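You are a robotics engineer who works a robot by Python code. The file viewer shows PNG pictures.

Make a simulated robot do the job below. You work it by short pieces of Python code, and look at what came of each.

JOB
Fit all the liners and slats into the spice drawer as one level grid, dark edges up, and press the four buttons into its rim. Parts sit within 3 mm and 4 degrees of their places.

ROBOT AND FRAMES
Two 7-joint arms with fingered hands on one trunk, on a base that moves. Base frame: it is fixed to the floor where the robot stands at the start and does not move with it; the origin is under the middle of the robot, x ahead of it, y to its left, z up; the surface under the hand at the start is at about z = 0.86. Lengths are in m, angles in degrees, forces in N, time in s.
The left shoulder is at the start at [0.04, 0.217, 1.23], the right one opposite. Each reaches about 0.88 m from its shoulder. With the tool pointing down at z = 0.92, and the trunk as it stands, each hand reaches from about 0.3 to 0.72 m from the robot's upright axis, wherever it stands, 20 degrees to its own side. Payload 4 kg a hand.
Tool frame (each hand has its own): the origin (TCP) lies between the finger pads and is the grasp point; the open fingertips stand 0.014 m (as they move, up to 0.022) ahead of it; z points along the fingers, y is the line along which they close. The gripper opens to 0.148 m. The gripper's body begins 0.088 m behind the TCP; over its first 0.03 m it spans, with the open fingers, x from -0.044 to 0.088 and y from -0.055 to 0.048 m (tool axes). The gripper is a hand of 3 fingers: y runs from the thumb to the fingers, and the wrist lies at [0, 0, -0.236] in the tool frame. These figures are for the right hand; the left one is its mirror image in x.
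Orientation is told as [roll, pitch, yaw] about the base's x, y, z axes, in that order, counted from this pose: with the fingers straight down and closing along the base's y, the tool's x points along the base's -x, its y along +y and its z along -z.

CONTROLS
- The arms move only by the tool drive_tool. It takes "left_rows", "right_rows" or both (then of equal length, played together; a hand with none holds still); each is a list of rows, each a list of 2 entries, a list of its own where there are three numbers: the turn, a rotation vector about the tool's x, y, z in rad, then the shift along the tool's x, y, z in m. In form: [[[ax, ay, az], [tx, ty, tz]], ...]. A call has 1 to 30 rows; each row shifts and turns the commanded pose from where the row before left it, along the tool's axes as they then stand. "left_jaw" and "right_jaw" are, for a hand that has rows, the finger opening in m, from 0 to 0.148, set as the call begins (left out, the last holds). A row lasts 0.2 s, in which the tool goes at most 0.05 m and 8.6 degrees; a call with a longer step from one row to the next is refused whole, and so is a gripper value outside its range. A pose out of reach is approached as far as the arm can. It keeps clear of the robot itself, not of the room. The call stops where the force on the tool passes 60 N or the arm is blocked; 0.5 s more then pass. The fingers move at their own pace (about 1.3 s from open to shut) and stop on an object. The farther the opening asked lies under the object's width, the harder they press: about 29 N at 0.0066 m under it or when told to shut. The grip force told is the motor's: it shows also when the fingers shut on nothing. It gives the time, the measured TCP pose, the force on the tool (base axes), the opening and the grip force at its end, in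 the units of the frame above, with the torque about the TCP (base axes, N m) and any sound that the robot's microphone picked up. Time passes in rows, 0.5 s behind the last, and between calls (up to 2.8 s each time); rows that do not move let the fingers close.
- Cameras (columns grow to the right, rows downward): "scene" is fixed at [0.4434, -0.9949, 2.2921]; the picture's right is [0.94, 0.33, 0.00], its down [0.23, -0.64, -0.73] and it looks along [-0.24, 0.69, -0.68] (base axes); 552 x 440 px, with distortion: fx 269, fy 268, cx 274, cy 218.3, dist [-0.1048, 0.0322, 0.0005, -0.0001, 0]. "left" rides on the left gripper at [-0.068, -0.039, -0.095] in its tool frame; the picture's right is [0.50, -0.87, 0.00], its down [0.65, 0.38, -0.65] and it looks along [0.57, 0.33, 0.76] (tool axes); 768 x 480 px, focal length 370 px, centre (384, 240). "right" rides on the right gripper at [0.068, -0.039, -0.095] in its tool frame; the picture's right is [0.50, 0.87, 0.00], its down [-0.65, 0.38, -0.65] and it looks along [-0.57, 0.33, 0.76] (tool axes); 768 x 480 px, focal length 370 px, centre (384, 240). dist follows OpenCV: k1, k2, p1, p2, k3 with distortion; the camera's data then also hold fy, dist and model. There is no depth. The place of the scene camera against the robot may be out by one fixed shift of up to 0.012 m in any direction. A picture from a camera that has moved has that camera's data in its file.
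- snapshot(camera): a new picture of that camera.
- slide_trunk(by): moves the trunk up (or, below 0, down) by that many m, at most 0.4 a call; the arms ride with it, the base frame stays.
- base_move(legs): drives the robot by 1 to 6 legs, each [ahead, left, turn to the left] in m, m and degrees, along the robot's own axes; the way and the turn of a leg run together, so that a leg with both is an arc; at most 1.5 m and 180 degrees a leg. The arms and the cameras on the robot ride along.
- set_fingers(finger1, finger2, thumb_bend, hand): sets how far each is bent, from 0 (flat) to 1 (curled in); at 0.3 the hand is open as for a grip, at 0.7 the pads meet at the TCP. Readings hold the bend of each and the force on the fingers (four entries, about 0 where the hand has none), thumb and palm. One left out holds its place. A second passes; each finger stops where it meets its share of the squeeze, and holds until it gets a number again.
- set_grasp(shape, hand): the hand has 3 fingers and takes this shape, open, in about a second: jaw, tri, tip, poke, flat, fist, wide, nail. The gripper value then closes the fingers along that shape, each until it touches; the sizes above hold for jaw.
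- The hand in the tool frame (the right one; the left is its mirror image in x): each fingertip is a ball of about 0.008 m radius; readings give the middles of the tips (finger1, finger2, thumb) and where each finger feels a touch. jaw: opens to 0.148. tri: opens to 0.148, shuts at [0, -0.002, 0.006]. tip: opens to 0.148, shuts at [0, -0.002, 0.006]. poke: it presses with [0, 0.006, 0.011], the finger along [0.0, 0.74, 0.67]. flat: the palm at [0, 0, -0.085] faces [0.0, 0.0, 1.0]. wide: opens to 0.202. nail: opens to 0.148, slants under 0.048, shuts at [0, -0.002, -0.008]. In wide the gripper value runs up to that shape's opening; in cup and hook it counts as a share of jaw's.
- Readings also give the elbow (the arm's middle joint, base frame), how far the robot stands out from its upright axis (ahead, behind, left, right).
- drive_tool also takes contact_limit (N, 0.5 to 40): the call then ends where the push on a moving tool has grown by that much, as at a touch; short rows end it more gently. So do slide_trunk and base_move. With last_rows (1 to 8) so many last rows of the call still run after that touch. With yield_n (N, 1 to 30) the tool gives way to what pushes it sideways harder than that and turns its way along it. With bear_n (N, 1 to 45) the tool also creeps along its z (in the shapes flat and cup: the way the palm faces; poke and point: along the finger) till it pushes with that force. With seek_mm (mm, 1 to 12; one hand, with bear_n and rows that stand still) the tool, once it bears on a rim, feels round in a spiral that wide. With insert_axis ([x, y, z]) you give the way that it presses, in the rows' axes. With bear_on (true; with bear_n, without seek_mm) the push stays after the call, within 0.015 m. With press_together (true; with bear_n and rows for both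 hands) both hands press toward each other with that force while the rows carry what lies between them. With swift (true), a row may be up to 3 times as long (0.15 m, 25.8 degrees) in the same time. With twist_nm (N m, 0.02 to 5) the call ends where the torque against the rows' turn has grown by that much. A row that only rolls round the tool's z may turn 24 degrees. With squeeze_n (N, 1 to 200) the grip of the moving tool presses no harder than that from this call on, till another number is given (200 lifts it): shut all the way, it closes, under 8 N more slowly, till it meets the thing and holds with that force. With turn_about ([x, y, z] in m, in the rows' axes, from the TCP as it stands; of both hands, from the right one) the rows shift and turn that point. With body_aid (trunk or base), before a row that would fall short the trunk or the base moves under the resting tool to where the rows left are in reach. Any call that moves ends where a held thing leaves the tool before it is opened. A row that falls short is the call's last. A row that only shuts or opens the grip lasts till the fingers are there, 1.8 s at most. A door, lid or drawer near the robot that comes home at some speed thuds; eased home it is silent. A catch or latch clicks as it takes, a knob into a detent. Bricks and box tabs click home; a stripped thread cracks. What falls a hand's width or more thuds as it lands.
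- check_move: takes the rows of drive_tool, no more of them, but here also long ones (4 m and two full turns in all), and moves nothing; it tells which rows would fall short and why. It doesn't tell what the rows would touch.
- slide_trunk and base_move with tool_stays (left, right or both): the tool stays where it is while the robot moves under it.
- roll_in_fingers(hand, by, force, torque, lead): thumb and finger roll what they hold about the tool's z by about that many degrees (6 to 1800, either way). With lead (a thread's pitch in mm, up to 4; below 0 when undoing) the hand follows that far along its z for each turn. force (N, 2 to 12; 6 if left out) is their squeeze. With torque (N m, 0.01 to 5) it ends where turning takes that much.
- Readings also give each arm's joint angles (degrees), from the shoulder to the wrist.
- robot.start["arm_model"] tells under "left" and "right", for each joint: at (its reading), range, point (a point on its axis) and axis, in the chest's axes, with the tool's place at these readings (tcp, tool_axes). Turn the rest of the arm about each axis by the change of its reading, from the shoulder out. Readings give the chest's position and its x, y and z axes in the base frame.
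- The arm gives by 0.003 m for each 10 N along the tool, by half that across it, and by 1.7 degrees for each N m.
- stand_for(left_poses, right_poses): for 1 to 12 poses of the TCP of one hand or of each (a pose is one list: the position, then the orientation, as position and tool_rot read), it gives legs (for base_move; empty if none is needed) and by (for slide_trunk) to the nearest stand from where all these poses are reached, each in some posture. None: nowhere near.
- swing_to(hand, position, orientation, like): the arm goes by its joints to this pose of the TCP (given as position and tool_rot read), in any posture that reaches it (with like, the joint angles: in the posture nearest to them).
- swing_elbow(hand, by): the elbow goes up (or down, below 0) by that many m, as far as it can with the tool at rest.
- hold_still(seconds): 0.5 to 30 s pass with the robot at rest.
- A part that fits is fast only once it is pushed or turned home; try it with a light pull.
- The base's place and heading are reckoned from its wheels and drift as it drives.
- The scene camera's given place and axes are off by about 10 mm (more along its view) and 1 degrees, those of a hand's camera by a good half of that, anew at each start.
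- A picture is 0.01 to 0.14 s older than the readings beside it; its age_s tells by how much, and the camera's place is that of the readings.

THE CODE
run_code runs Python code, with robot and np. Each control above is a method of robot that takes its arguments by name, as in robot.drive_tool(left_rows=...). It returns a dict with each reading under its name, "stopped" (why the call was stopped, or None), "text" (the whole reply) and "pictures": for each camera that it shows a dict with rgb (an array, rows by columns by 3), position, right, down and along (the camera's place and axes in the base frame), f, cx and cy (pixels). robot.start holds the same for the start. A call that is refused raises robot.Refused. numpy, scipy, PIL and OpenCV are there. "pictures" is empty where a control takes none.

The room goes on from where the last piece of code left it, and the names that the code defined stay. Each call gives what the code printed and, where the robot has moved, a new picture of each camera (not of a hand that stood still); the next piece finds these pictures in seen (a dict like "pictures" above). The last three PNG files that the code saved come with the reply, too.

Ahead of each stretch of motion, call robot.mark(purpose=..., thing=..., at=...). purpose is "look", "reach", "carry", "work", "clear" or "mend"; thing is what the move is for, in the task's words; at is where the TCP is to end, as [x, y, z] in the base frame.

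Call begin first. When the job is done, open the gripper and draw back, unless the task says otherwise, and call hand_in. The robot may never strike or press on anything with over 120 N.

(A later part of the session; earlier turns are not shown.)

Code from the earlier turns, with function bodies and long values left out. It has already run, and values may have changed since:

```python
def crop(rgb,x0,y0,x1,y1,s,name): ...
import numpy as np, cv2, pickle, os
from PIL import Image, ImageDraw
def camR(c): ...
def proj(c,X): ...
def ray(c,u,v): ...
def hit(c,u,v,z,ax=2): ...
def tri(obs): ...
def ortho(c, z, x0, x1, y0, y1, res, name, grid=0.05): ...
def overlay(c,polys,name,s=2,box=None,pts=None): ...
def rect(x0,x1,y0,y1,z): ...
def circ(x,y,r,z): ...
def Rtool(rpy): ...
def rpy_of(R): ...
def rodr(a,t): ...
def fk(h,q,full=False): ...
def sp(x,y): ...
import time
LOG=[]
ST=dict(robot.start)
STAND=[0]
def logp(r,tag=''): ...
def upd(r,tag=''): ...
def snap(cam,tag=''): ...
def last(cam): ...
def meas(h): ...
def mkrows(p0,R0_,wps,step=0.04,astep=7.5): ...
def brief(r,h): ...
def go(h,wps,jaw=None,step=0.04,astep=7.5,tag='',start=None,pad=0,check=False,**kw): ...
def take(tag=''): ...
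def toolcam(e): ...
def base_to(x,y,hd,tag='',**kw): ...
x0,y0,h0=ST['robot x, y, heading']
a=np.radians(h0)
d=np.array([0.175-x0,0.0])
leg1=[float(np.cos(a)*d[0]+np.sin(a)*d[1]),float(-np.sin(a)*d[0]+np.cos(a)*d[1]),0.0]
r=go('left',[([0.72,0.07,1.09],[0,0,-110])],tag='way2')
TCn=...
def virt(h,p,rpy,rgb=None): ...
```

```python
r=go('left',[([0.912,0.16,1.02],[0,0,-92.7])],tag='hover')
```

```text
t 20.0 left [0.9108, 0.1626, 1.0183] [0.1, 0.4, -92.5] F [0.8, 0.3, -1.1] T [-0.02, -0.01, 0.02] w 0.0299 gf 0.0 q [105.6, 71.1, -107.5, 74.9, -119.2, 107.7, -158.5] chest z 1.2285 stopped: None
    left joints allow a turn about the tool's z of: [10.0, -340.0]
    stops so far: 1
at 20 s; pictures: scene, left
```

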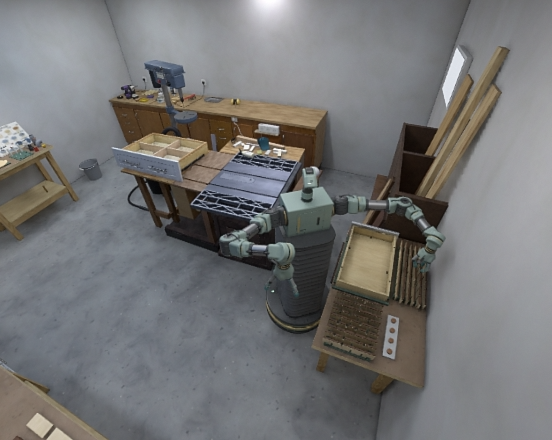

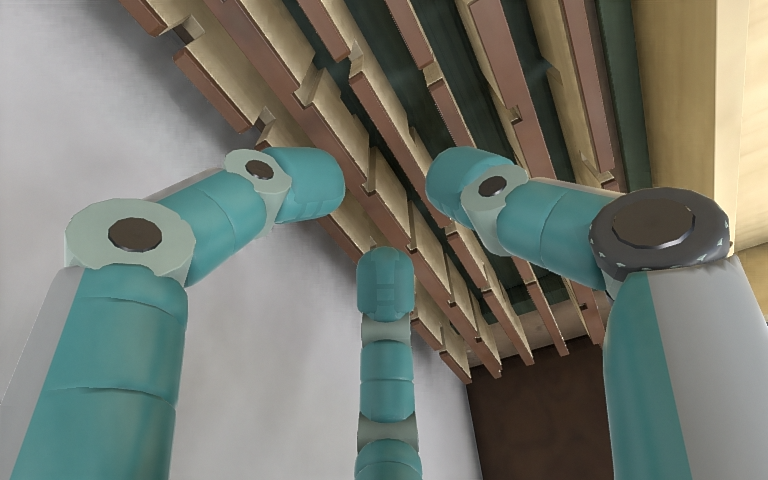

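```python
take('hover')
Lh=last('left')
crop(Lh['rgb'],230,0,470,220,5.5,'a.png')
crop(Lh['rgb'],400,0,660,220,5.2,'b.png')
for e in LOG: print(e['id'],e['cam'],e['tag'],e['stand'])
```

```text
0 scene start 0
1 right start 0
2 left start 0
3 scene home 1
4 right home 1
5 left home 1
6 scene way1 1
7 right way1 1
8 left way1 1
9 right way1 1
10 scene bump 2
11 right bump 2
12 left bump 2
13 scene pivot 3
14 right pivot 3
15 left pivot 3
16 scene way2 3
17 right way2 3
18 left way2 3
19 scene hover 3
20 right hover 3
21 left hover 3
at 20 s; pictures: a.png, b.png
```

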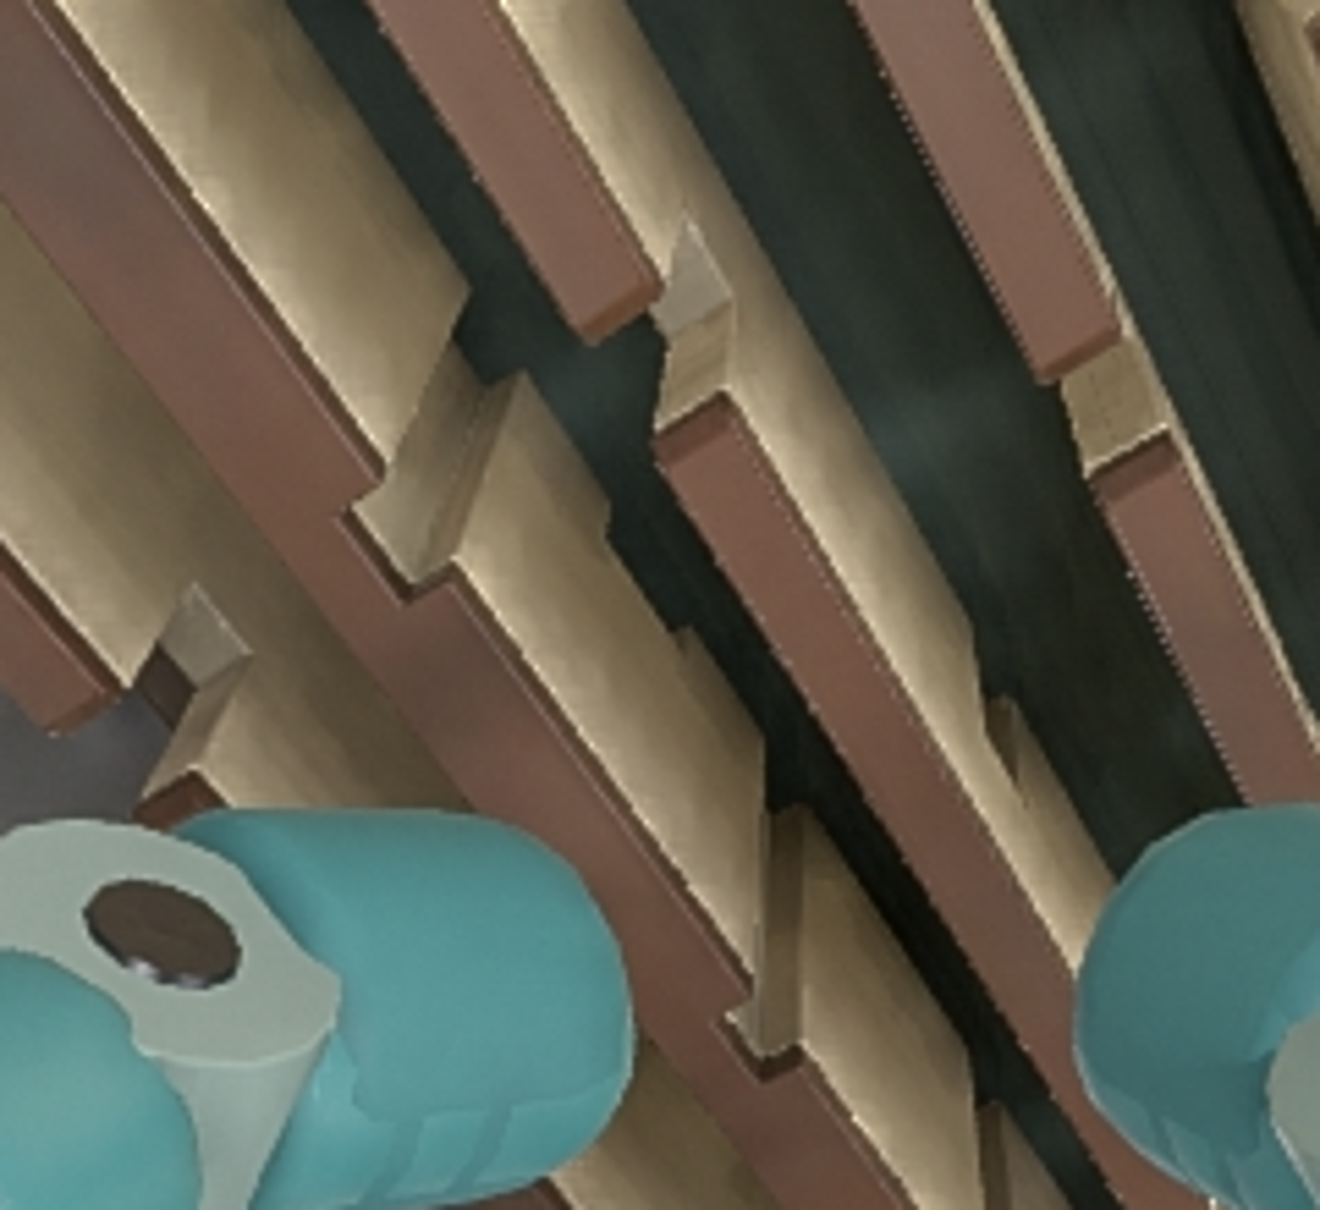

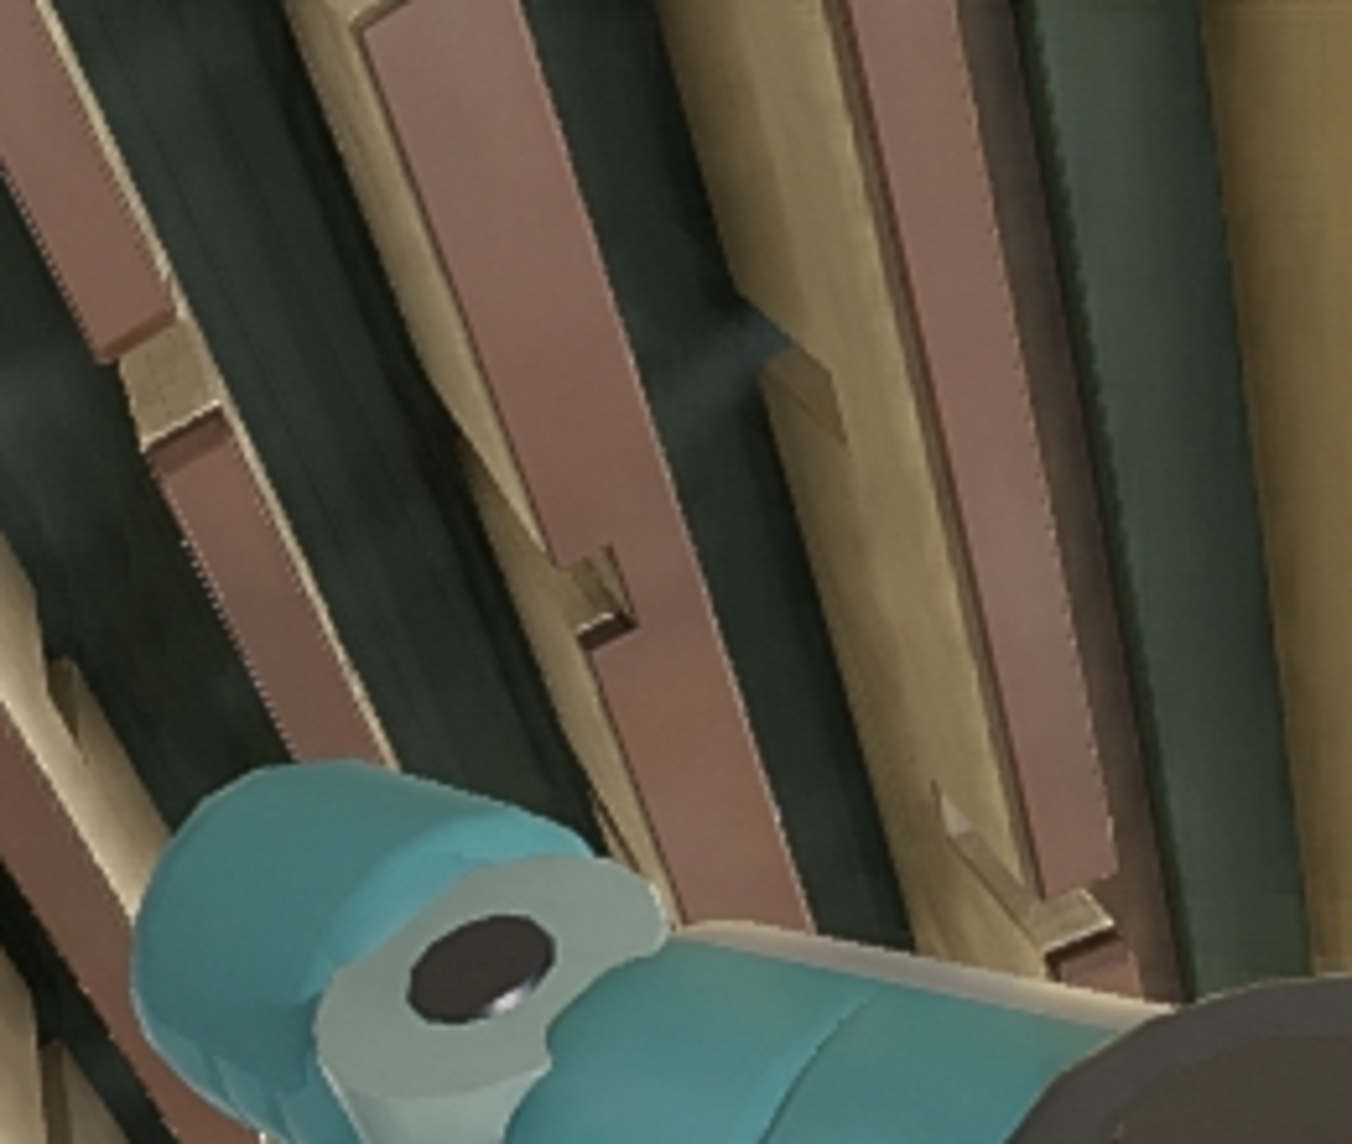

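```python
def take(tag=''):
    out=[]
    for k,c in seen.items():
        prev=[e for e in LOG if e['cam']==k]
        if any(np.array_equal(e['rgb'],c['rgb']) for e in prev[-4:]): continue
        logp({'pictures':{k:c}},tag); out.append((LOG[-1]['id'],k))
    print('logged',out)
IM=[1,2,4,5,8,11,12,14,15,18,21]
PR={}; SIG={}; PRI={}
def addp(k,v,s=None):
    PR[k]=float(v); PRI[k]=float(v); SIG[k]=s
for h in('left','right'):
    for a in 'xyz': addp(f'{h}_t{a}',0,0.006); addp(f'{h}_r{a}',0,0.01)
def addstand(s,o=(0.62,0.215,np.radians(-2.7)),sg=(0.03,0.03,0.05)):
    for a,v,q in zip(('x','y','a'),o,sg): addp(f's{s}_{a}',v,q)
for s in range(4): addstand(s)
def addimg(i,st=0.0004,sr=0.001):
    for a in 'xyz': addp(f'i{i}_t{a}',0,st); addp(f'i{i}_r{a}',0,sr)
for i in IM: addimg(i)
def Rz(a): c,s=np.cos(a),np.sin(a); return np.array([[c,-s,0],[s,c,0],[0,0,1.]])
def rv2(v):
    t=np.sqrt(v[0]**2+v[1]**2+v[2]**2)
    return np.eye(3) if t<1e-12 else rodr(v,t)
def orthoR(e):
    if '_R' not in e:
        U,_,Vt=np.linalg.svd(camR(e)); e['_R']=U@Vt
    return e['_R']
def s2o(X,s=None,p=None):
    p=p or PR; s=STAND[0] if s is None else s
    return np.asarray(X,float)@Rz(p[f's{s}_a']).T+np.array([p[f's{s}_x'],p[f's{s}_y'],0])
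def o2s(X,s=None,p=None):
    p=p or PR; s=STAND[0] if s is None else s
    return (np.asarray(X,float)-np.array([p[f's{s}_x'],p[f's{s}_y'],0]))@Rz(p[f's{s}_a'])
def camS(i,p=None):
    p=p or PR; e=LOG[i]; h=e['cam']; R=orthoR(e); s=e['stand']
    t=np.array([p[f'{h}_t{a}']+p.get(f'i{i}_t{a}',0) for a in 'xyz']); r=np.array([p[f'{h}_r{a}']+p.get(f'i{i}_r{a}',0) for a in 'xyz'])
    pos=e['position']+R@t; R=Rz(-p[f's{s}_a'])@R@rv2(r)
    return dict(position=o2s(pos,s,p),right=R[:,0],down=R[:,1],along=R[:,2],f=e['f']*(1+p.get(h+'_f',0)),cx=e['cx']+p.get('cx0',0),cy=e['cy']+p.get('cx0',0),rgb=e['rgb'])
addp('cx0',-0.5,1e-3)
for k,v,s in [('a',0.14,.02),('b',0.238,.02),('wall',0.012,.005),('zr',0.928,.02),('zf',0.868,.02),('zb',0.877,.02)]: addp(k,v,s)
for j,(x,y) in enumerate([(.146,-.15),(.146,.15),(-.146,-.15),(-.146,.15)]): addp(f'H{j+1}x',x,.02); addp(f'H{j+1}y',y,.03)
for j in range(4): addp(f'B{j+1}x',0.21,.05); addp(f'B{j+1}y',-0.535+0.06*j,.05)
def PT(n,p):
    a,b,w=p['a'],p['b'],p['wall']
    if n[0]=='H': return [p[n+'x'],p[n+'y'],p['zr']]
    if n[0]=='B': return [p[n+'x'],p[n+'y'],p['zb']]
    return {'C1':[a+w,-b-w,p['zr']],'C1i':[a,-b,p['zr']],'C2':[-a-w,-b-w,p['zr']],'C2i':[-a,-b,p['zr']],'C3i':[-a,b,p['zr']],'C3f':[-a,b,p['zf']],'C4i':[a,b,p['zr']],'C4f':[a,b,p['zf']]}[n]
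OBS=[(1,'H1',460.1,343.7),(1,'H4',737.8,308.2),(1,'C1',406.8,324.6),(1,'C2',570.3,181),(1,'C2i',568.6,193.7),(1,'C1i',417.5,323),
 (1,'B1',219.2,244.3),(1,'B2',259.2,261),(1,'B3',296.2,276.5),(1,'B4',330.4,290.4),
 (4,'H1',428,190),(4,'C1',341,151),(4,'C1i',357,147),(4,'B4',235.5,120.5),(4,'B1',43.5,25),
 (5,'H4',497,215),(5,'C3i',395.5,252),(5,'C3f',394.5,214),
 (8,'H2',237,153),(8,'C3i',522,293),
 (11,'H3',737,52),(11,'H1',589,284),(11,'C2',623,34),(11,'C1',513,283),(11,'B1',308.5,271.5),(11,'B2',348,273),(11,'B3',387,274.5),(11,'B4',425.5,276),
 (12,'H1',220,137),(12,'H2',341,349),(12,'H3',647,32),(12,'H4',590,313),(12,'C3i',576,359),(12,'C3f',561,322),
 (14,'B2',528,342.5),
 (15,'H1',319,348),(15,'H2',450,424),(15,'C1',248,309),(15,'C4f',478,405),
 (18,'H1',343,116),(18,'H2',566,300),(18,'C1',191,3)]
def solve(resfn,keys,iters=8,verbose=True):
    keys=list(keys)
    pri=np.array([PRI[k] for k in keys]); sg=np.array([SIG[k] if SIG[k] else 1e3 for k in keys])
    for it in range(iters):
        x=np.array([PR[k] for k in keys]); r=resfn(PR); J=np.zeros((len(r),len(keys)))
        for j,k in enumerate(keys):
            q=dict(PR); q[k]+=1e-6; J[:,j]=(resfn(q)-r)/1e-6
        w=1/(1+(r/2)**2)
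        A=J.T@(J*w[:,None])+np.diag(1/sg**2); g=J.T@(w*r)+(x-pri)/sg**2
        dx=-np.linalg.solve(A,g)
        for k,v in zip(keys,x+dx): PR[k]=float(v)
    r=resfn(PR)
    if verbose: print('rms',np.sqrt(np.mean(r**2)),'n',len(r))
    return dict(zip(keys,np.sqrt(np.diag(np.linalg.inv(A)))))
def resP(p):
    cs={i:camS(i,p) for i in set(o[0] for o in OBS)}
    return np.concatenate([proj(cs[i],PT(n,p))-[u,v] for i,n,u,v in OBS])
sd=solve(resP,list(PR),iters=15)
for k in PR:
    if not k.startswith('i'): print(k,round(PR[k],4),round(sd[k],4))
print([(o[0],o[1],np.round(r,1).tolist()) for o,r in zip(OBS,resP(PR).reshape(-1,2)) if np.abs(r).max()>1.2])
```

```text
rms 0.41197289381850494 n 84
left_tx -0.0014 0.0028
left_rx -0.0033 0.0034
left_ty 0.0016 0.003
left_ry -0.0064 0.004
left_tz 0.0099 0.0033
left_rz 0.0122 0.0039
right_tx 0.0024 0.0031
right_rx -0.0027 0.0039
right_ty 0.0003 0.0035
right_ry 0.0072 0.005
right_tz -0.0072 0.0037
right_rz 0.0056 0.0038
s0_x 0.6268 0.0032
s0_y 0.2228 0.0023
s0_a -0.057 0.0052
s1_x 0.6228 0.0018
s1_y 0.2226 0.0017
s1_a -0.0625 0.0054
s2_x 0.6239 0.0021
s2_y 0.2194 0.0019
s2_a -0.0518 0.0041
s3_x 0.6236 0.0019
s3_y 0.2171 0.0022
s3_a -0.048 0.0051
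cx0 -0.5 0.001
a 0.1391 0.001
b 0.2379 0.0015
wall 0.0119 0.0006
zr 0.9346 0.0044
zf 0.8741 0.0048
zb 0.8742 0.0048
H1x 0.1458 0.001
H1y -0.1469 0.0013
H2x 0.1467 0.0012
H2y 0.1388 0.0015
H3x -0.1445 0.0011
H3y -0.1462 0.0011
H4x -0.1436 0.0013
H4y 0.1391 0.0014
B1x 0.2073 0.0027
B1y -0.5372 0.0034
B2x 0.2072 0.0032
B2y -0.4768 0.003
B3x 0.2078 0.0031
B3y -0.4163 0.0029
B4x 0.2079 0.0025
B4y -0.3562 0.0025
[(12, 'C3i', [1.3, 1.2])]
at 20 s; pictures: none, as the robot has not moved
```

```python
def osheet(ids,z,x0,x1,y0,y1,res,name,grid=0.05,vertical=True):
    ims=[]
    for i in ids:
        ortho(camS(i),z,x0,x1,y0,y1,res,'_t.png',grid); ims.append(np.array(Image.open('_t.png')))
    os.remove('_t.png')
    Image.fromarray(np.concatenate(ims,0 if vertical else 1)).save(name)
print(tri([(camS(1),340+610/3.3-.5,120+1040/3.3-.5),(camS(4),536,365),(camS(18),466,397),(camS(21),470,383)]))
print(tri([(camS(4),280+286/4.4-.5,140+237/4.4-.5),(camS(18),206,100),(camS(12),85,49)]))
osheet([4,21,18],0.926,0.17,0.39,-0.27,0.27,0.0004,'a.png')
osheet([1,11],0.926,-0.16,0.16,-0.64,-0.28,0.0004,'b.png',vertical=False)
```

```text
(array([0.35510419, 0.23498793, 0.92632485]), [array([ 0.6, -0.1]), array([-1.3,  1. ]), array([ 0.6, -0.2]), array([ 0.3, -0.9])])
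(array([ 0.20048488, -0.22096683,  0.92828714]), [array([-0. ,  1.7]), array([ 0.2, -0.4]), array([ 1.4, -2. ])])
at 20 s; pictures: a.png, b.png
```

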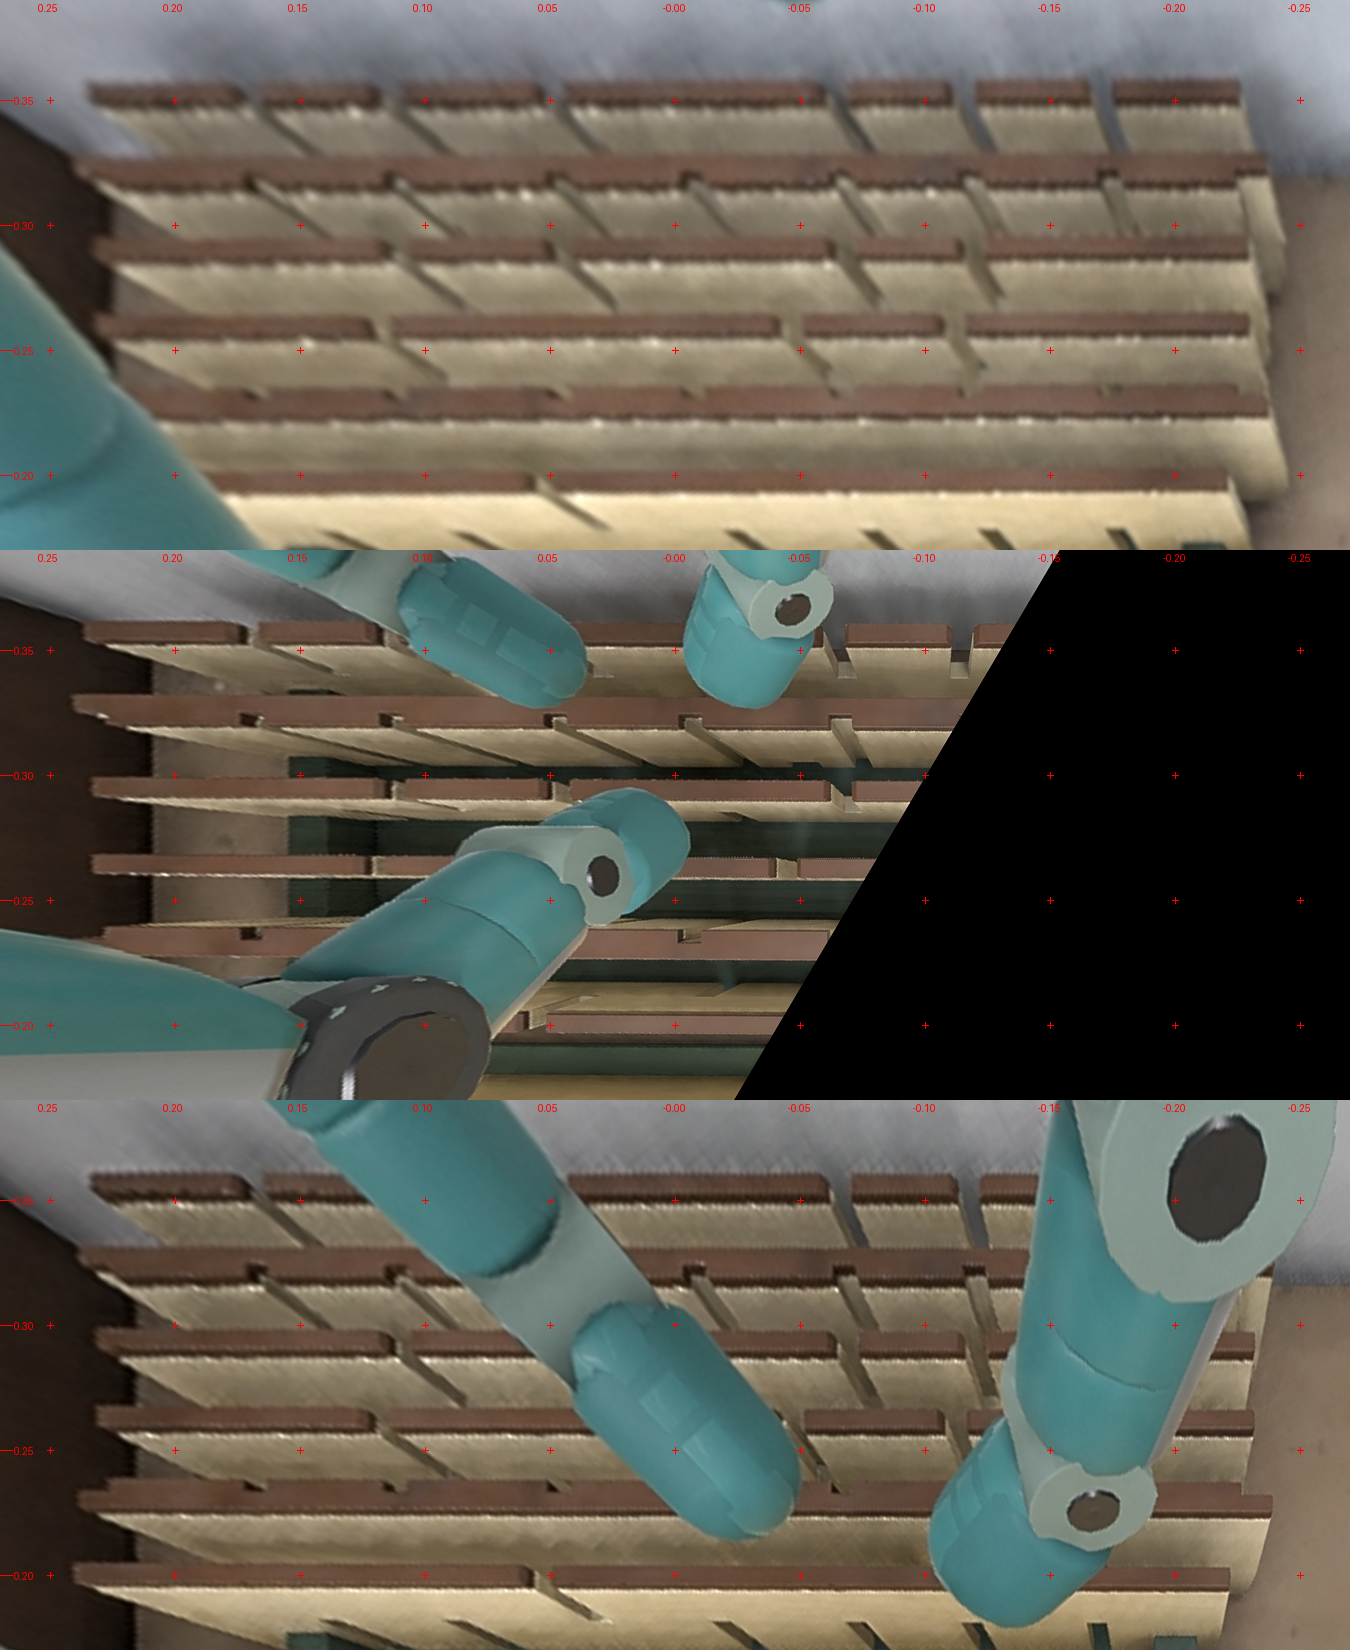

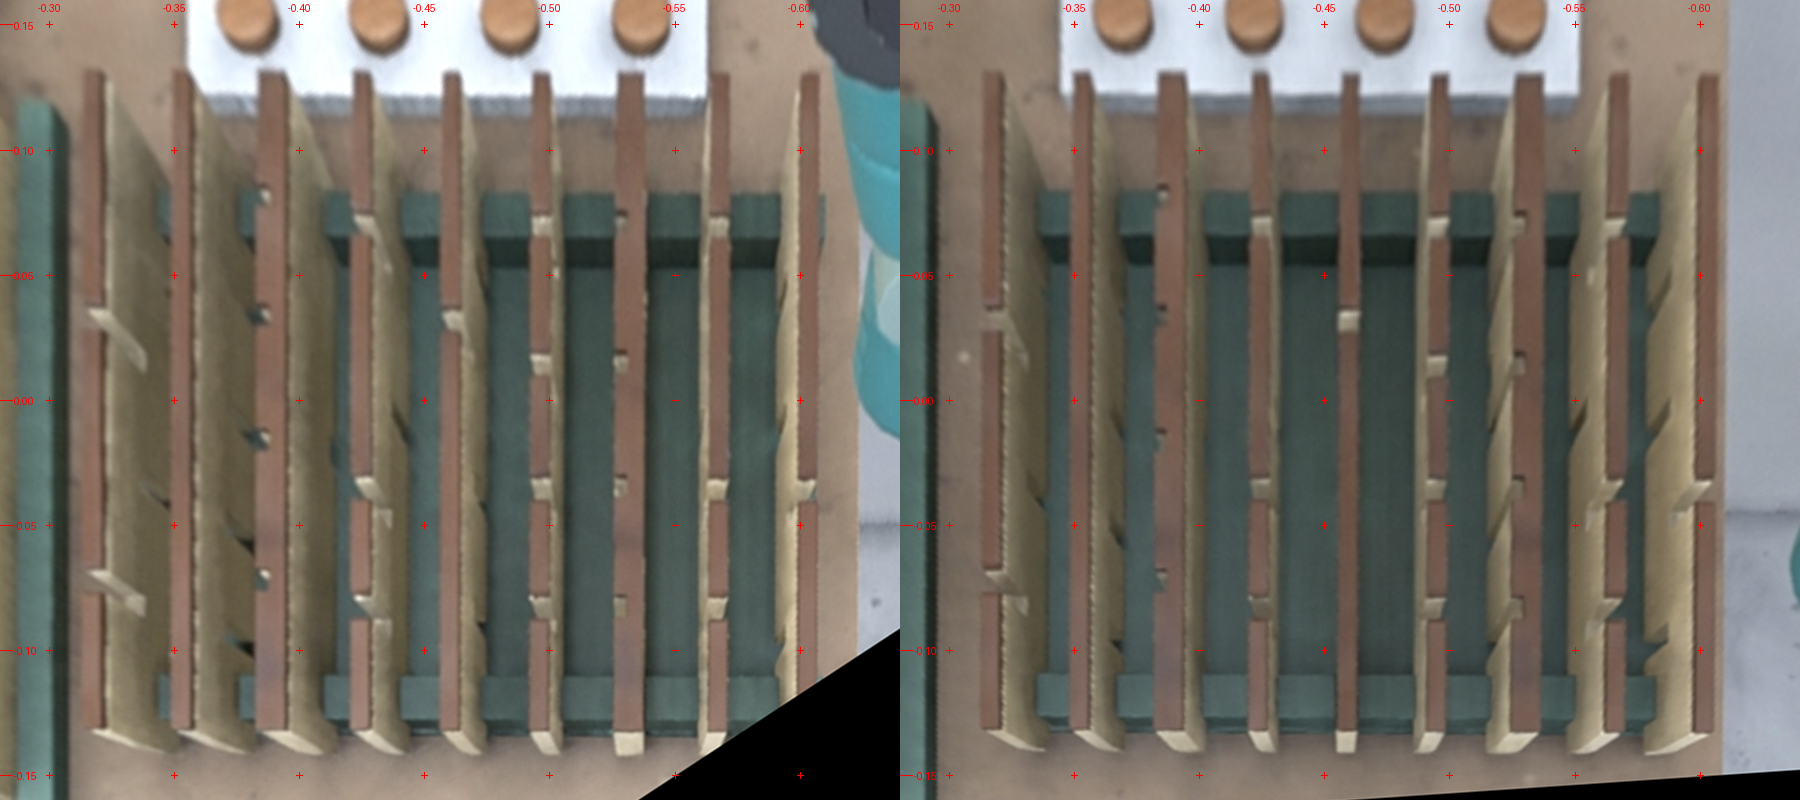

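```python
from scipy.ndimage import map_coordinates, gaussian_filter
for k,v,s in [('ts',.0075,.002),('tl',.012,.002),('gd',.005,.002),('gw',.009,.002),('nw',.0115,.003),('band',.002,.001),('rab',.012,.003),
              ('LsL',.461,.005),('LlL',.475,.005),('LsS',.263,.005),('LlS',.263,.005),('zt',.926,.005),('hr',.004,.002),('hh',.052,.005)]: addp(k,v,s)
for j,v in enumerate([-0.173,-0.119,-0.066,-0.007,0.047,0.113,0.169]): addp(f'pL{j+1}',v,.003)
for j,v in enumerate([-0.083,-0.036,0.0145,0.071]): addp(f'pS{j+1}',v,.003)
# part: family, liner side (+1: grooves on +v; v = z x u), top notches ; local +u = direction of rising notch number
PARTS={'L1':('L',0,[5]),'L2':('L',-1,[]),'L3':('L',0,[2,5,6]),'L4':('L',0,[2,3,5,6]),'L5':('L',1,[]),'L6':('L',0,[1,2,3,5,6,7]),
 'S1':('S',0,[2]),'S2':('S',0,[1,2,4]),'S3':('S',1,[]),'S4':('S',0,[1,2,3,4]),'S5':('S',0,[2]),'S6':('S',0,[1,2,4]),'S7':('S',-1,[]),'S8':('S',0,[]),'S9':('S',0,[2,4])}
INST={}; WHERE={}
def addinst(n,part,x,y,yaw,z=None,sg=(.004,.004,.01,.0002,.003,.0005)):
    INST[n]=part
    for a,v,s in zip(('x','y','yaw','dz','roll','pitch'),(x,y,np.radians(yaw),0 if z is None else z-PR['zt'],0,0),sg): addp(f'{n}.{a}',v,s)
for n,x,y,yaw in [('L1',.199,.009,90),('L2',.232,0,90),('L3',.262,0.001,-90),('L4',.293,0.001,90),('L5',.324,0,90),('L6',.355,.003,90)]: addinst(n,n,x,y,yaw)
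for j,(y,yaw) in enumerate(zip([-.603,-.567,-.532,-.496,-.460,-.425,-.389,-.353,-.318],[0,0,0,0,180,0,180,0,180])): addinst(f'S{j+1}',f'S{j+1}',0,y,yaw)
def ipose(n,p=None):
    p=p or PR
    return np.array([p[n+'.x'],p[n+'.y'],p['zt']+p[n+'.dz']]), Rz(p[n+'.yaw'])@rv2([p[n+'.roll'],p[n+'.pitch'],0])
def outline(part,p):
    fam,side,tops=PARTS[part]; N=7 if fam=='L' else 4; pos=[p[f'p{fam}{j+1}'] for j in range(N)]
    if side==0:
        L=p['Ls'+fam]/2; t=p['ts']/2; cuts=[-L]
        for j in tops: cuts+=[pos[j-1]-p['nw']/2,pos[j-1]+p['nw']/2]
        cuts.append(L)
        return [[(a,-t),(b,-t),(b,t),(a,t)] for a,b in zip(cuts[::2],cuts[1::2])]
    L=p['Ll'+fam]/2; t=p['tl']/2; g=t-p['gd']; w=p['gw']/2
    pl=[(-L,-t),(L,-t)]
    pl+=[(L,g),(L-p['rab'],g),(L-p['rab'],t)] if fam=='L' else [(L,t)]
    for u in pos[::-1]: pl+=[(u+w,t),(u+w,g),(u-w,g),(u-w,t)]
    pl+=[(-L+p['rab'],t),(-L+p['rab'],g),(-L,g)] if fam=='L' else [(-L,t)]
    if side<0: pl=[(u,-v) for u,v in pl][::-1]
    return [pl]
def segs_inst(n,p):
    o,R=ipose(n,p); A=[];B=[]
    for pl in outline(INST[n],p): A+=pl; B+=pl[1:]+pl[:1]
    A=np.array(A);B=np.array(B); d=B-A; nn=np.stack([d[:,1],-d[:,0]],1)/np.linalg.norm(d,axis=1)[:,None]
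    return o+A@R[:,:2].T,o+B@R[:,:2].T,nn@R[:,:2].T,-R[:,2]*p['band']
def segs_drawer(p):
    a,b,w,zr,zf=p['a'],p['b'],p['wall'],p['zr'],p['zf']; S=[]
    for (x,y,z) in [(a,b,zr),(a,b,zf)]:
        c=[[x,-y,z],[x,y,z],[-x,y,z],[-x,-y,z]]; S+=[(c[k],c[(k+1)%4]) for k in range(4)]
    S+=[([a+w,-b-w,zr],[a+w,b,zr]),([-a-w,-b-w,zr],[-a-w,b,zr]),([-a-w,-b-w,zr],[a+w,-b-w,zr])]
    t=np.linspace(0,2*np.pi,13)
    for j in range(4):
        c=[[p[f'H{j+1}x']+p['hr']*np.cos(q),p[f'H{j+1}y']+p['hr']*np.sin(q),zr] for q in t]; S+=list(zip(c[:-1],c[1:]))
    S=np.array(S); return S[:,0],S[:,1]
POLY={('left',1):[[(0,480),(0,430),(62,268),(64,225),(80,205),(130,197),(150,198),(222,168),(225,153),(260,147),(320,147),(345,170),(345,205),(325,220),(280,226),(265,240),(195,290),(188,320),(180,480)],
 [(355,480),(356,262),(370,245),(400,245),(415,262),(415,420),(425,480)],
 [(425,175),(440,150),(475,146),(520,163),(530,178),(620,192),(680,186),(720,205),(733,235),(735,256),(768,320),(768,480),(615,480),(600,340),(603,292),(495,256),(470,232),(440,218),(426,198)]],
 ('left',0):[[(0,60),(40,38),(100,42),(128,85),(125,120),(97,160),(90,215),(68,270),(88,320),(120,480),(0,480)],[(638,80),(665,38),(720,26),(768,45),(768,480),(655,480),(680,345),(700,290),(680,215),(675,140)],[(362,355),(375,342),(398,342),(410,360),(415,480),(360,480)]],
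 ('right',0):[[(45,255),(46,205),(62,186),(78,135),(77,100),(100,72),(135,68),(165,82),(178,110),(160,150),(160,205),(165,235),(155,252),(190,310),(225,440),(237,480),(62,480)],[(588,110),(600,80),(635,67),(665,76),(690,110),(687,135),(708,188),(726,205),(724,300),(712,440),(705,480),(545,480),(562,410),(600,280),(615,245),(605,150)],[(362,340),(375,326),(395,326),(406,340),(410,450),(480,470),(495,480),(285,480),(320,460),(358,450)]]}
def fmask(i):
    e=LOG[i]
    if '_m' not in e:
        m=np.zeros((480,768),np.uint8); closed=int(abs(e['tips'][2][1])<0.05)
        for pl in POLY.get((e['cam'],closed),[]): cv2.fillPoly(m,[np.array(pl,np.int32)],1)
        f=e['rgb'].astype(int); teal=((f[...,1]-f[...,0]>28)&(f[...,2]-f[...,0]>25)&(f[...,1]>95)).astype(np.uint8)
        teal=cv2.morphologyEx(teal,cv2.MORPH_OPEN,np.ones((7,7),np.uint8))
        e['_m']=cv2.dilate(m|teal,np.ones((11,11),np.uint8))
        e['_f']=[gaussian_filter(e['rgb'][...,k].astype(float),0.5) for k in range(3)]
    return e['_m']
def boxes_for(insts,p):
    a,b,w,zr,zf=p['a'],p['b'],p['wall'],p['zr'],p['zf']; I=np.eye(3); bx=[]
    h=(zr-zf)/2; zc=zf+h
    for c,hs in [([a+w/2,0,zc],[w/2,b+w,h]),([-a-w/2,0,zc],[w/2,b+w,h]),([0,b+w/2,zc],[a+w,w/2,h]),([0,-b-w/2,zc],[a+w,w/2,h]),([0,b+w+0.009,zc],[a+w+0.015,0.009,h+0.015])]: bx.append(('D',np.array(c),I,np.array(hs)))
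    for n in insts:
        fam,side,_=PARTS[INST[n]]; o,R=ipose(n,p)
        bx.append((n,o-R[:,2]*p['hh']/2,R,np.array([p[('Ll' if side else 'Ls')+fam]/2,p['tl' if side else 'ts']/2,p['hh']/2])))
    return bx
def occluded(X,cp,bx,skip,shr=0.0008):
    occ=np.zeros(len(X),bool)
    for n,c,R,hs in bx:
        if n==skip: continue
        o=(X-c)@R; d=(cp-X)@R; d[np.abs(d)<1e-9]=1e-9; H=hs-shr
        t1=(-H-o)/d; t2=(H-o)/d; tn=np.minimum(t1,t2).max(1); tf=np.maximum(t1,t2).min(1)
        occ|=(tf>np.maximum(tn,0))&(tn<1)
    return occ
def measure(i,rng=3.0,dz=2.5,only=None):
    c=camS(i); e=LOG[i]; m=fmask(i); F=e['_f']; cp=c['position']; out=[]; insts=WHERE[i]; bx=boxes_for(insts,PR)
    for n in ['D']+list(insts):
        if only and n not in only: continue
        if n=='D': A,B=segs_drawer(PR); low=np.zeros(len(A)); NN=None; bv=np.zeros(3)
        else:
            A,B,NN,bv=segs_inst(n,PR); low=(((cp-(A+B)/2)*NN).sum(1)>0).astype(float)
        si=[];tt=[]
        for k in range(len(A)):
            L=np.linalg.norm(B[k]-A[k]); mid=(A[k]+B[k])/2
            dist=max(0.1,np.linalg.norm(mid-cp)-L/4); stp=dz*dist/370
            if n=='D' and k>=11: ts=[0.5]
            elif n=='D': ts=np.arange(0.006,L-0.006,stp*1.5)/L
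            elif L<0.015: ts=[0.5] if L*370/dist<9 else [0.35,0.65]
            else: ts=np.arange(0.003,L-0.003,stp*1.5)/L
            si+=[k]*len(ts); tt+=list(ts)
        si=np.array(si); tt=np.array(tt); X=A[si]+(B-A)[si]*tt[:,None]+low[si,None]*bv
        ok=(X-cp)@c['along']>0.03; si,tt,X=si[ok],tt[ok],X[ok]
        if not len(si): continue
        uv=proj(c,X); dirv=(B-A)[si]; dirv/=np.linalg.norm(dirv,axis=1)[:,None]
        d=proj(c,X+dirv*1e-3)-uv; sc=np.linalg.norm(d,axis=1); d/=sc[:,None]; nr=np.stack([d[:,1],-d[:,0]],1)
        ok=(uv[:,0]>7)&(uv[:,0]<760)&(uv[:,1]>7)&(uv[:,1]<472)
        ok&=sc*1e3*np.linalg.norm((B-A)[si],axis=1)>(0.8 if n=='D' else 3.5)
        ok[ok]&=m[uv[ok,1].astype(int),uv[ok,0].astype(int)]==0
        ok&=~occluded(X,cp,bx,None if n=='D' else n)
        if NN is not None:
            q=((proj(c,X+NN[si]*1e-3-low[si,None]*0)-uv)*nr).sum(1); nr*=np.sign(q+1e-12)[:,None]
        si,tt,X,uv,nr,d=si[ok],tt[ok],X[ok],uv[ok],nr[ok],d[ok]
        if not len(si): continue
        s=np.arange(-rng-2.5,rng+2.51,0.25); pts=uv[:,None]+nr[:,None]*s[None,:,None]
        prof=0
        for o in(-0.8,0,0.8):
            pp=pts+d[:,None]*o; prof=prof+np.stack([map_coordinates(f,[pp[...,1],pp[...,0]],order=1,mode='nearest') for f in F],-1)/3
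        G=np.zeros_like(prof); G[:,2:-2]=prof[:,4:]-prof[:,:-4]; g=np.linalg.norm(G,axis=2)
        red=(prof[...,0]-prof[...,1])/(prof.sum(2)+10)
        sco=g.copy()
        if n!='D':
            rin=np.roll(red,7,1); rout=np.roll(red,-7,1); sco=g*((rin>0.065)&(rin-rout>0.025))
        sco=sco*(np.abs(s)<=rng)*np.exp(-s**2/(2*(rng*0.9)**2))
        for j in range(len(si)):
            k=int(np.argmax(sco[j]))
            if sco[j,k]<(9 if n=='D' else 12): continue
            for _ in range(4):
                if g[j,k+1]>g[j,k]: k+=1
                elif g[j,k-1]>g[j,k]: k-=1
            if abs(s[k])>=rng: continue
            ww=np.maximum(g[j,k-5:k+6]-0.5*g[j,k],0); off=(ww*s[k-5:k+6]).sum()/ww.sum()
            out.append((n,si[j],tt[j],low[si[j]],*(uv[j]+nr[j]*off),*nr[j]))
    D={}
    for o in out: D.setdefault(o[0],[]).append(o[1:])
    return {n:np.array(v) for n,v in D.items()}
MS={}
for h in('left','right'): addp(h+'_eb',0,0.3)
def res_blk(i,n,c,sg,p):
    M=MS[i][n]; si=M[:,0].astype(int); A,B=sg[0],sg[1]
    X=A[si]+(B-A)[si]*M[:,1:2]
    if n!='D': X=X+M[:,2:3]*sg[3]
    r=((proj(c,X)-M[:,3:5])*M[:,5:7]).sum(1)
    if n!='D': r=r+p[LOG[i]['cam']+'_eb']
    return r
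def wblk(i,n):
    M=MS[i][n]; si=M[:,0].astype(int); cnt=np.bincount(si)[si]
    return np.minimum(1,np.sqrt(8/cnt))/(0.5 if n=='D' else 0.35)
class Tr(dict):
    def __init__(s,d): super().__init__(d); s.used=set()
    def __getitem__(s,k): s.used.add(k); return dict.__getitem__(s,k)
    def get(s,k,dv=None):
        if k in s: return s[k]
        return dv
def segs(n,p): return segs_drawer(p) if n=='D' else segs_inst(n,p)
def bundle(ims,free=None,iters=3,extra=None,verbose=True):
    blocks=[(i,n) for i in ims for n in MS[i]]
    dep={}; 
    for i in ims: t=Tr(PR); camS(i,t); dep[i]=t.used|{LOG[i]['cam']+'_eb'}
    names=set(n for _,n in blocks)
    for n in names: t=Tr(PR); segs(n,t); dep[n]=t.used
    allk=set().union(*dep.values()); depx=set()
    if extra: t=Tr(PR); extra(t); depx=t.used; allk|=depx
    keys=[k for k in PR if k in allk and (free is None or free(k))]
    pri=np.array([PRI[k] for k in keys]); sg=np.array([SIG[k] for k in keys]); W={b:wblk(*b) for b in blocks}
    off={}; N=0
    for b in blocks: off[b]=slice(N,N+len(W[b])); N+=len(W[b])
    for it in range(iters):
        C={i:camS(i) for i in ims}; S={n:segs(n,PR) for n in names}
        rx=extra(PR) if extra else np.zeros(0)
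        r=np.concatenate([res_blk(i,n,C[i],S[n],PR) for i,n in blocks]+[rx]); J=np.zeros((len(r),len(keys)),np.float32)
        for j,k in enumerate(keys):
            q=dict(PR); q[k]+=1e-6
            C2={i:camS(i,q) for i in ims if k in dep[i]}; S2={n:segs(n,q) for n in names if k in dep[n]}
            for b in blocks:
                i,n=b
                if i in C2 or n in S2: J[off[b],j]=(res_blk(i,n,C2.get(i,C[i]),S2.get(n,S[n]),q)-r[off[b]])/1e-6
            if k in depx: J[N:,j]=(extra(q)-rx)/1e-6
        w=np.concatenate([W[b] for b in blocks]+[np.ones(len(rx))])**2; w[:N]/=(1+(r[:N]/0.5)**2); w[N:]/=(1+(r[N:]/3)**2)
        J=J.astype(float); x=np.array([PR[k] for k in keys]); A=J.T@(J*w[:,None])+np.diag(1/sg**2); g=J.T@(w*r)+(x-pri)/sg**2
        for k,v in zip(keys,x-np.linalg.solve(A,g)): PR[k]=float(v)
    if verbose: print('n',N,'median |r| %.3f'%np.median(np.abs(r[:N])),{i:(sum(len(W[b]) for b in blocks if b[0]==i),round(float(np.median(np.abs(np.concatenate([r[off[b]] for b in blocks if b[0]==i]+[[0]])))),2)) for i in ims})
    return dict(zip(keys,np.sqrt(np.diag(np.linalg.inv(A)))))
def show(i,name,s=2,box=None,pts=True,extra=[]):
    c=camS(i); pl=[]
    for n in ['D']+list(WHERE[i]):
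        sg=segs(n,PR)
        for a,b in zip(sg[0],sg[1]): pl.append(([a,b],(0,90,255) if n=='D' else (0,255,0)))
    overlay(c,pl+extra,name,s,box)
    if pts and i in MS:
        I=Image.open(name); d=ImageDraw.Draw(I); b=box or (0,0)
        for M in MS[i].values():
            for u,v in M[:,3:5]: x,y=(u+.5-b[0])*s,(v+.5-b[1])*s; d.rectangle([x-.5,y-.5,x+.5,y+.5],fill=(255,0,0))
        I.save(name)
for i in IM: WHERE[i]=list(PARTS)
t0=time.time()
for rng in (5,4,2.5,2):
    for i in IM: MS[i]=measure(i,rng)
    sd=bundle(IM,extra=lambda p:resP(p)/1.0,iters=3); print(time.time()-t0)
def rep(f):
    print('; '.join('%s %.4f(%.4f)'%(k,PR[k],sd.get(k,0)) for k in PR if f(k)))
rep(lambda k:not k.startswith('i') and '.' not in k)
show(21,'a.png'); show(11,'b.png'); show(12,'c.png')
```

```text
n 11316 median |r| 0.152 {1: (1641, 0.15), 2: (212, 0.16), 4: (1366, 0.14), 5: (435, 0.12), 8: (769, 0.17), 11: (1424, 0.12), 12: (1416, 0.18), 14: (615, 0.25), 15: (1427, 0.16), 18: (1177, 0.12), 21: (834, 0.17)}
4.979243755340576
n 11724 median |r| 0.136 {1: (1670, 0.16), 2: (215, 0.13), 4: (1383, 0.14), 5: (438, 0.09), 8: (796, 0.13), 11: (1458, 0.13), 12: (1403, 0.14), 14: (622, 0.19), 15: (1472, 0.14), 18: (1184, 0.11), 21: (1083, 0.15)}
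8.193537712097168
n 11717 median |r| 0.137 {1: (1652, 0.15), 2: (215, 0.13), 4: (1389, 0.14), 5: (435, 0.1), 8: (794, 0.13), 11: (1456, 0.13), 12: (1422, 0.14), 14: (608, 0.19), 15: (1455, 0.14), 18: (1182, 0.11), 21: (1109, 0.18)}
11.118390083312988
n 11686 median |r| 0.137 {1: (1646, 0.15), 2: (216, 0.13), 4: (1387, 0.14), 5: (435, 0.1), 8: (791, 0.13), 11: (1445, 0.13), 12: (1421, 0.14), 14: (605, 0.18), 15: (1467, 0.14), 18: (1174, 0.11), 21: (1099, 0.18)}
14.512238502502441
left_tx 0.0010(0.0008); left_rx -0.0040(0.0006); left_ty 0.0002(0.0021); left_ry -0.0028(0.0010); left_tz 0.0102(0.0024); left_rz 0.0141(0.0010); right_tx -0.0017(0.0010); right_rx 0.0028(0.0007); right_ty 0.0007(0.0022); right_ry 0.0104(0.0010); right_tz -0.0110(0.0024); right_rz 0.0049(0.0011); s0_x 0.6257(0.0009); s0_y 0.2223(0.0011); s0_a -0.0578(0.0016); s1_x 0.6216(0.0008); s1_y 0.2196(0.0008); s1_a -0.0553(0.0015); s2_x 0.6212(0.0009); s2_y 0.2208(0.0008); s2_a -0.0542(0.0015); s3_x 0.6219(0.0008); s3_y 0.2215(0.0008); s3_a -0.0534(0.0012); cx0 -0.5000(0.0010); a 0.1398(0.0001); b 0.2397(0.0003); wall 0.0119(0.0001); zr 0.9325(0.0031); zf 0.8718(0.0031); zb 0.8761(0.0034); H1x 0.1463(0.0002); H1y -0.1476(0.0002); H2x 0.1461(0.0003); H2y 0.1401(0.0003); H3x -0.1456(0.0002); H3y -0.1473(0.0003); H4x -0.1457(0.0002); H4y 0.1401(0.0003); B1x 0.2043(0.0013); B1y -0.5405(0.0010); B2x 0.2048(0.0022); B2y -0.4801(0.0010); B3x 0.2050(0.0022); B3y -0.4198(0.0012); B4x 0.2052(0.0015); B4y -0.3594(0.0008); ts 0.0078(0.0000); tl 0.0120(0.0000); gd 0.0049(0.0001); gw 0.0091(0.0001); nw 0.0099(0.0001); band 0.0036(0.0001); rab 0.0126(0.0002); LsL 0.4623(0.0006); LlL 0.4783(0.0006); LsS 0.2635(0.0003); LlS 0.2638(0.0004); zt 0.9256(0.0031); hr 0.0045(0.0001); hh 0.0520(0.0000); pL1 -0.1758(0.0003); pL2 -0.1200(0.0002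); pL3 -0.0682(0.0002); pL4 -0.0082(0.0002); pL5 0.0458(0.0001); pL6 0.1118(0.0002); pL7 0.1677(0.0003); pS1 -0.0820(0.0001); pS2 -0.0340(0.0001); pS3 0.0159(0.0001); pS4 0.0719(0.0001); left_eb 0.0300(0.0314); right_eb -0.0537(0.0198)
at 20 s; pictures: a.png, b.png, c.png
```

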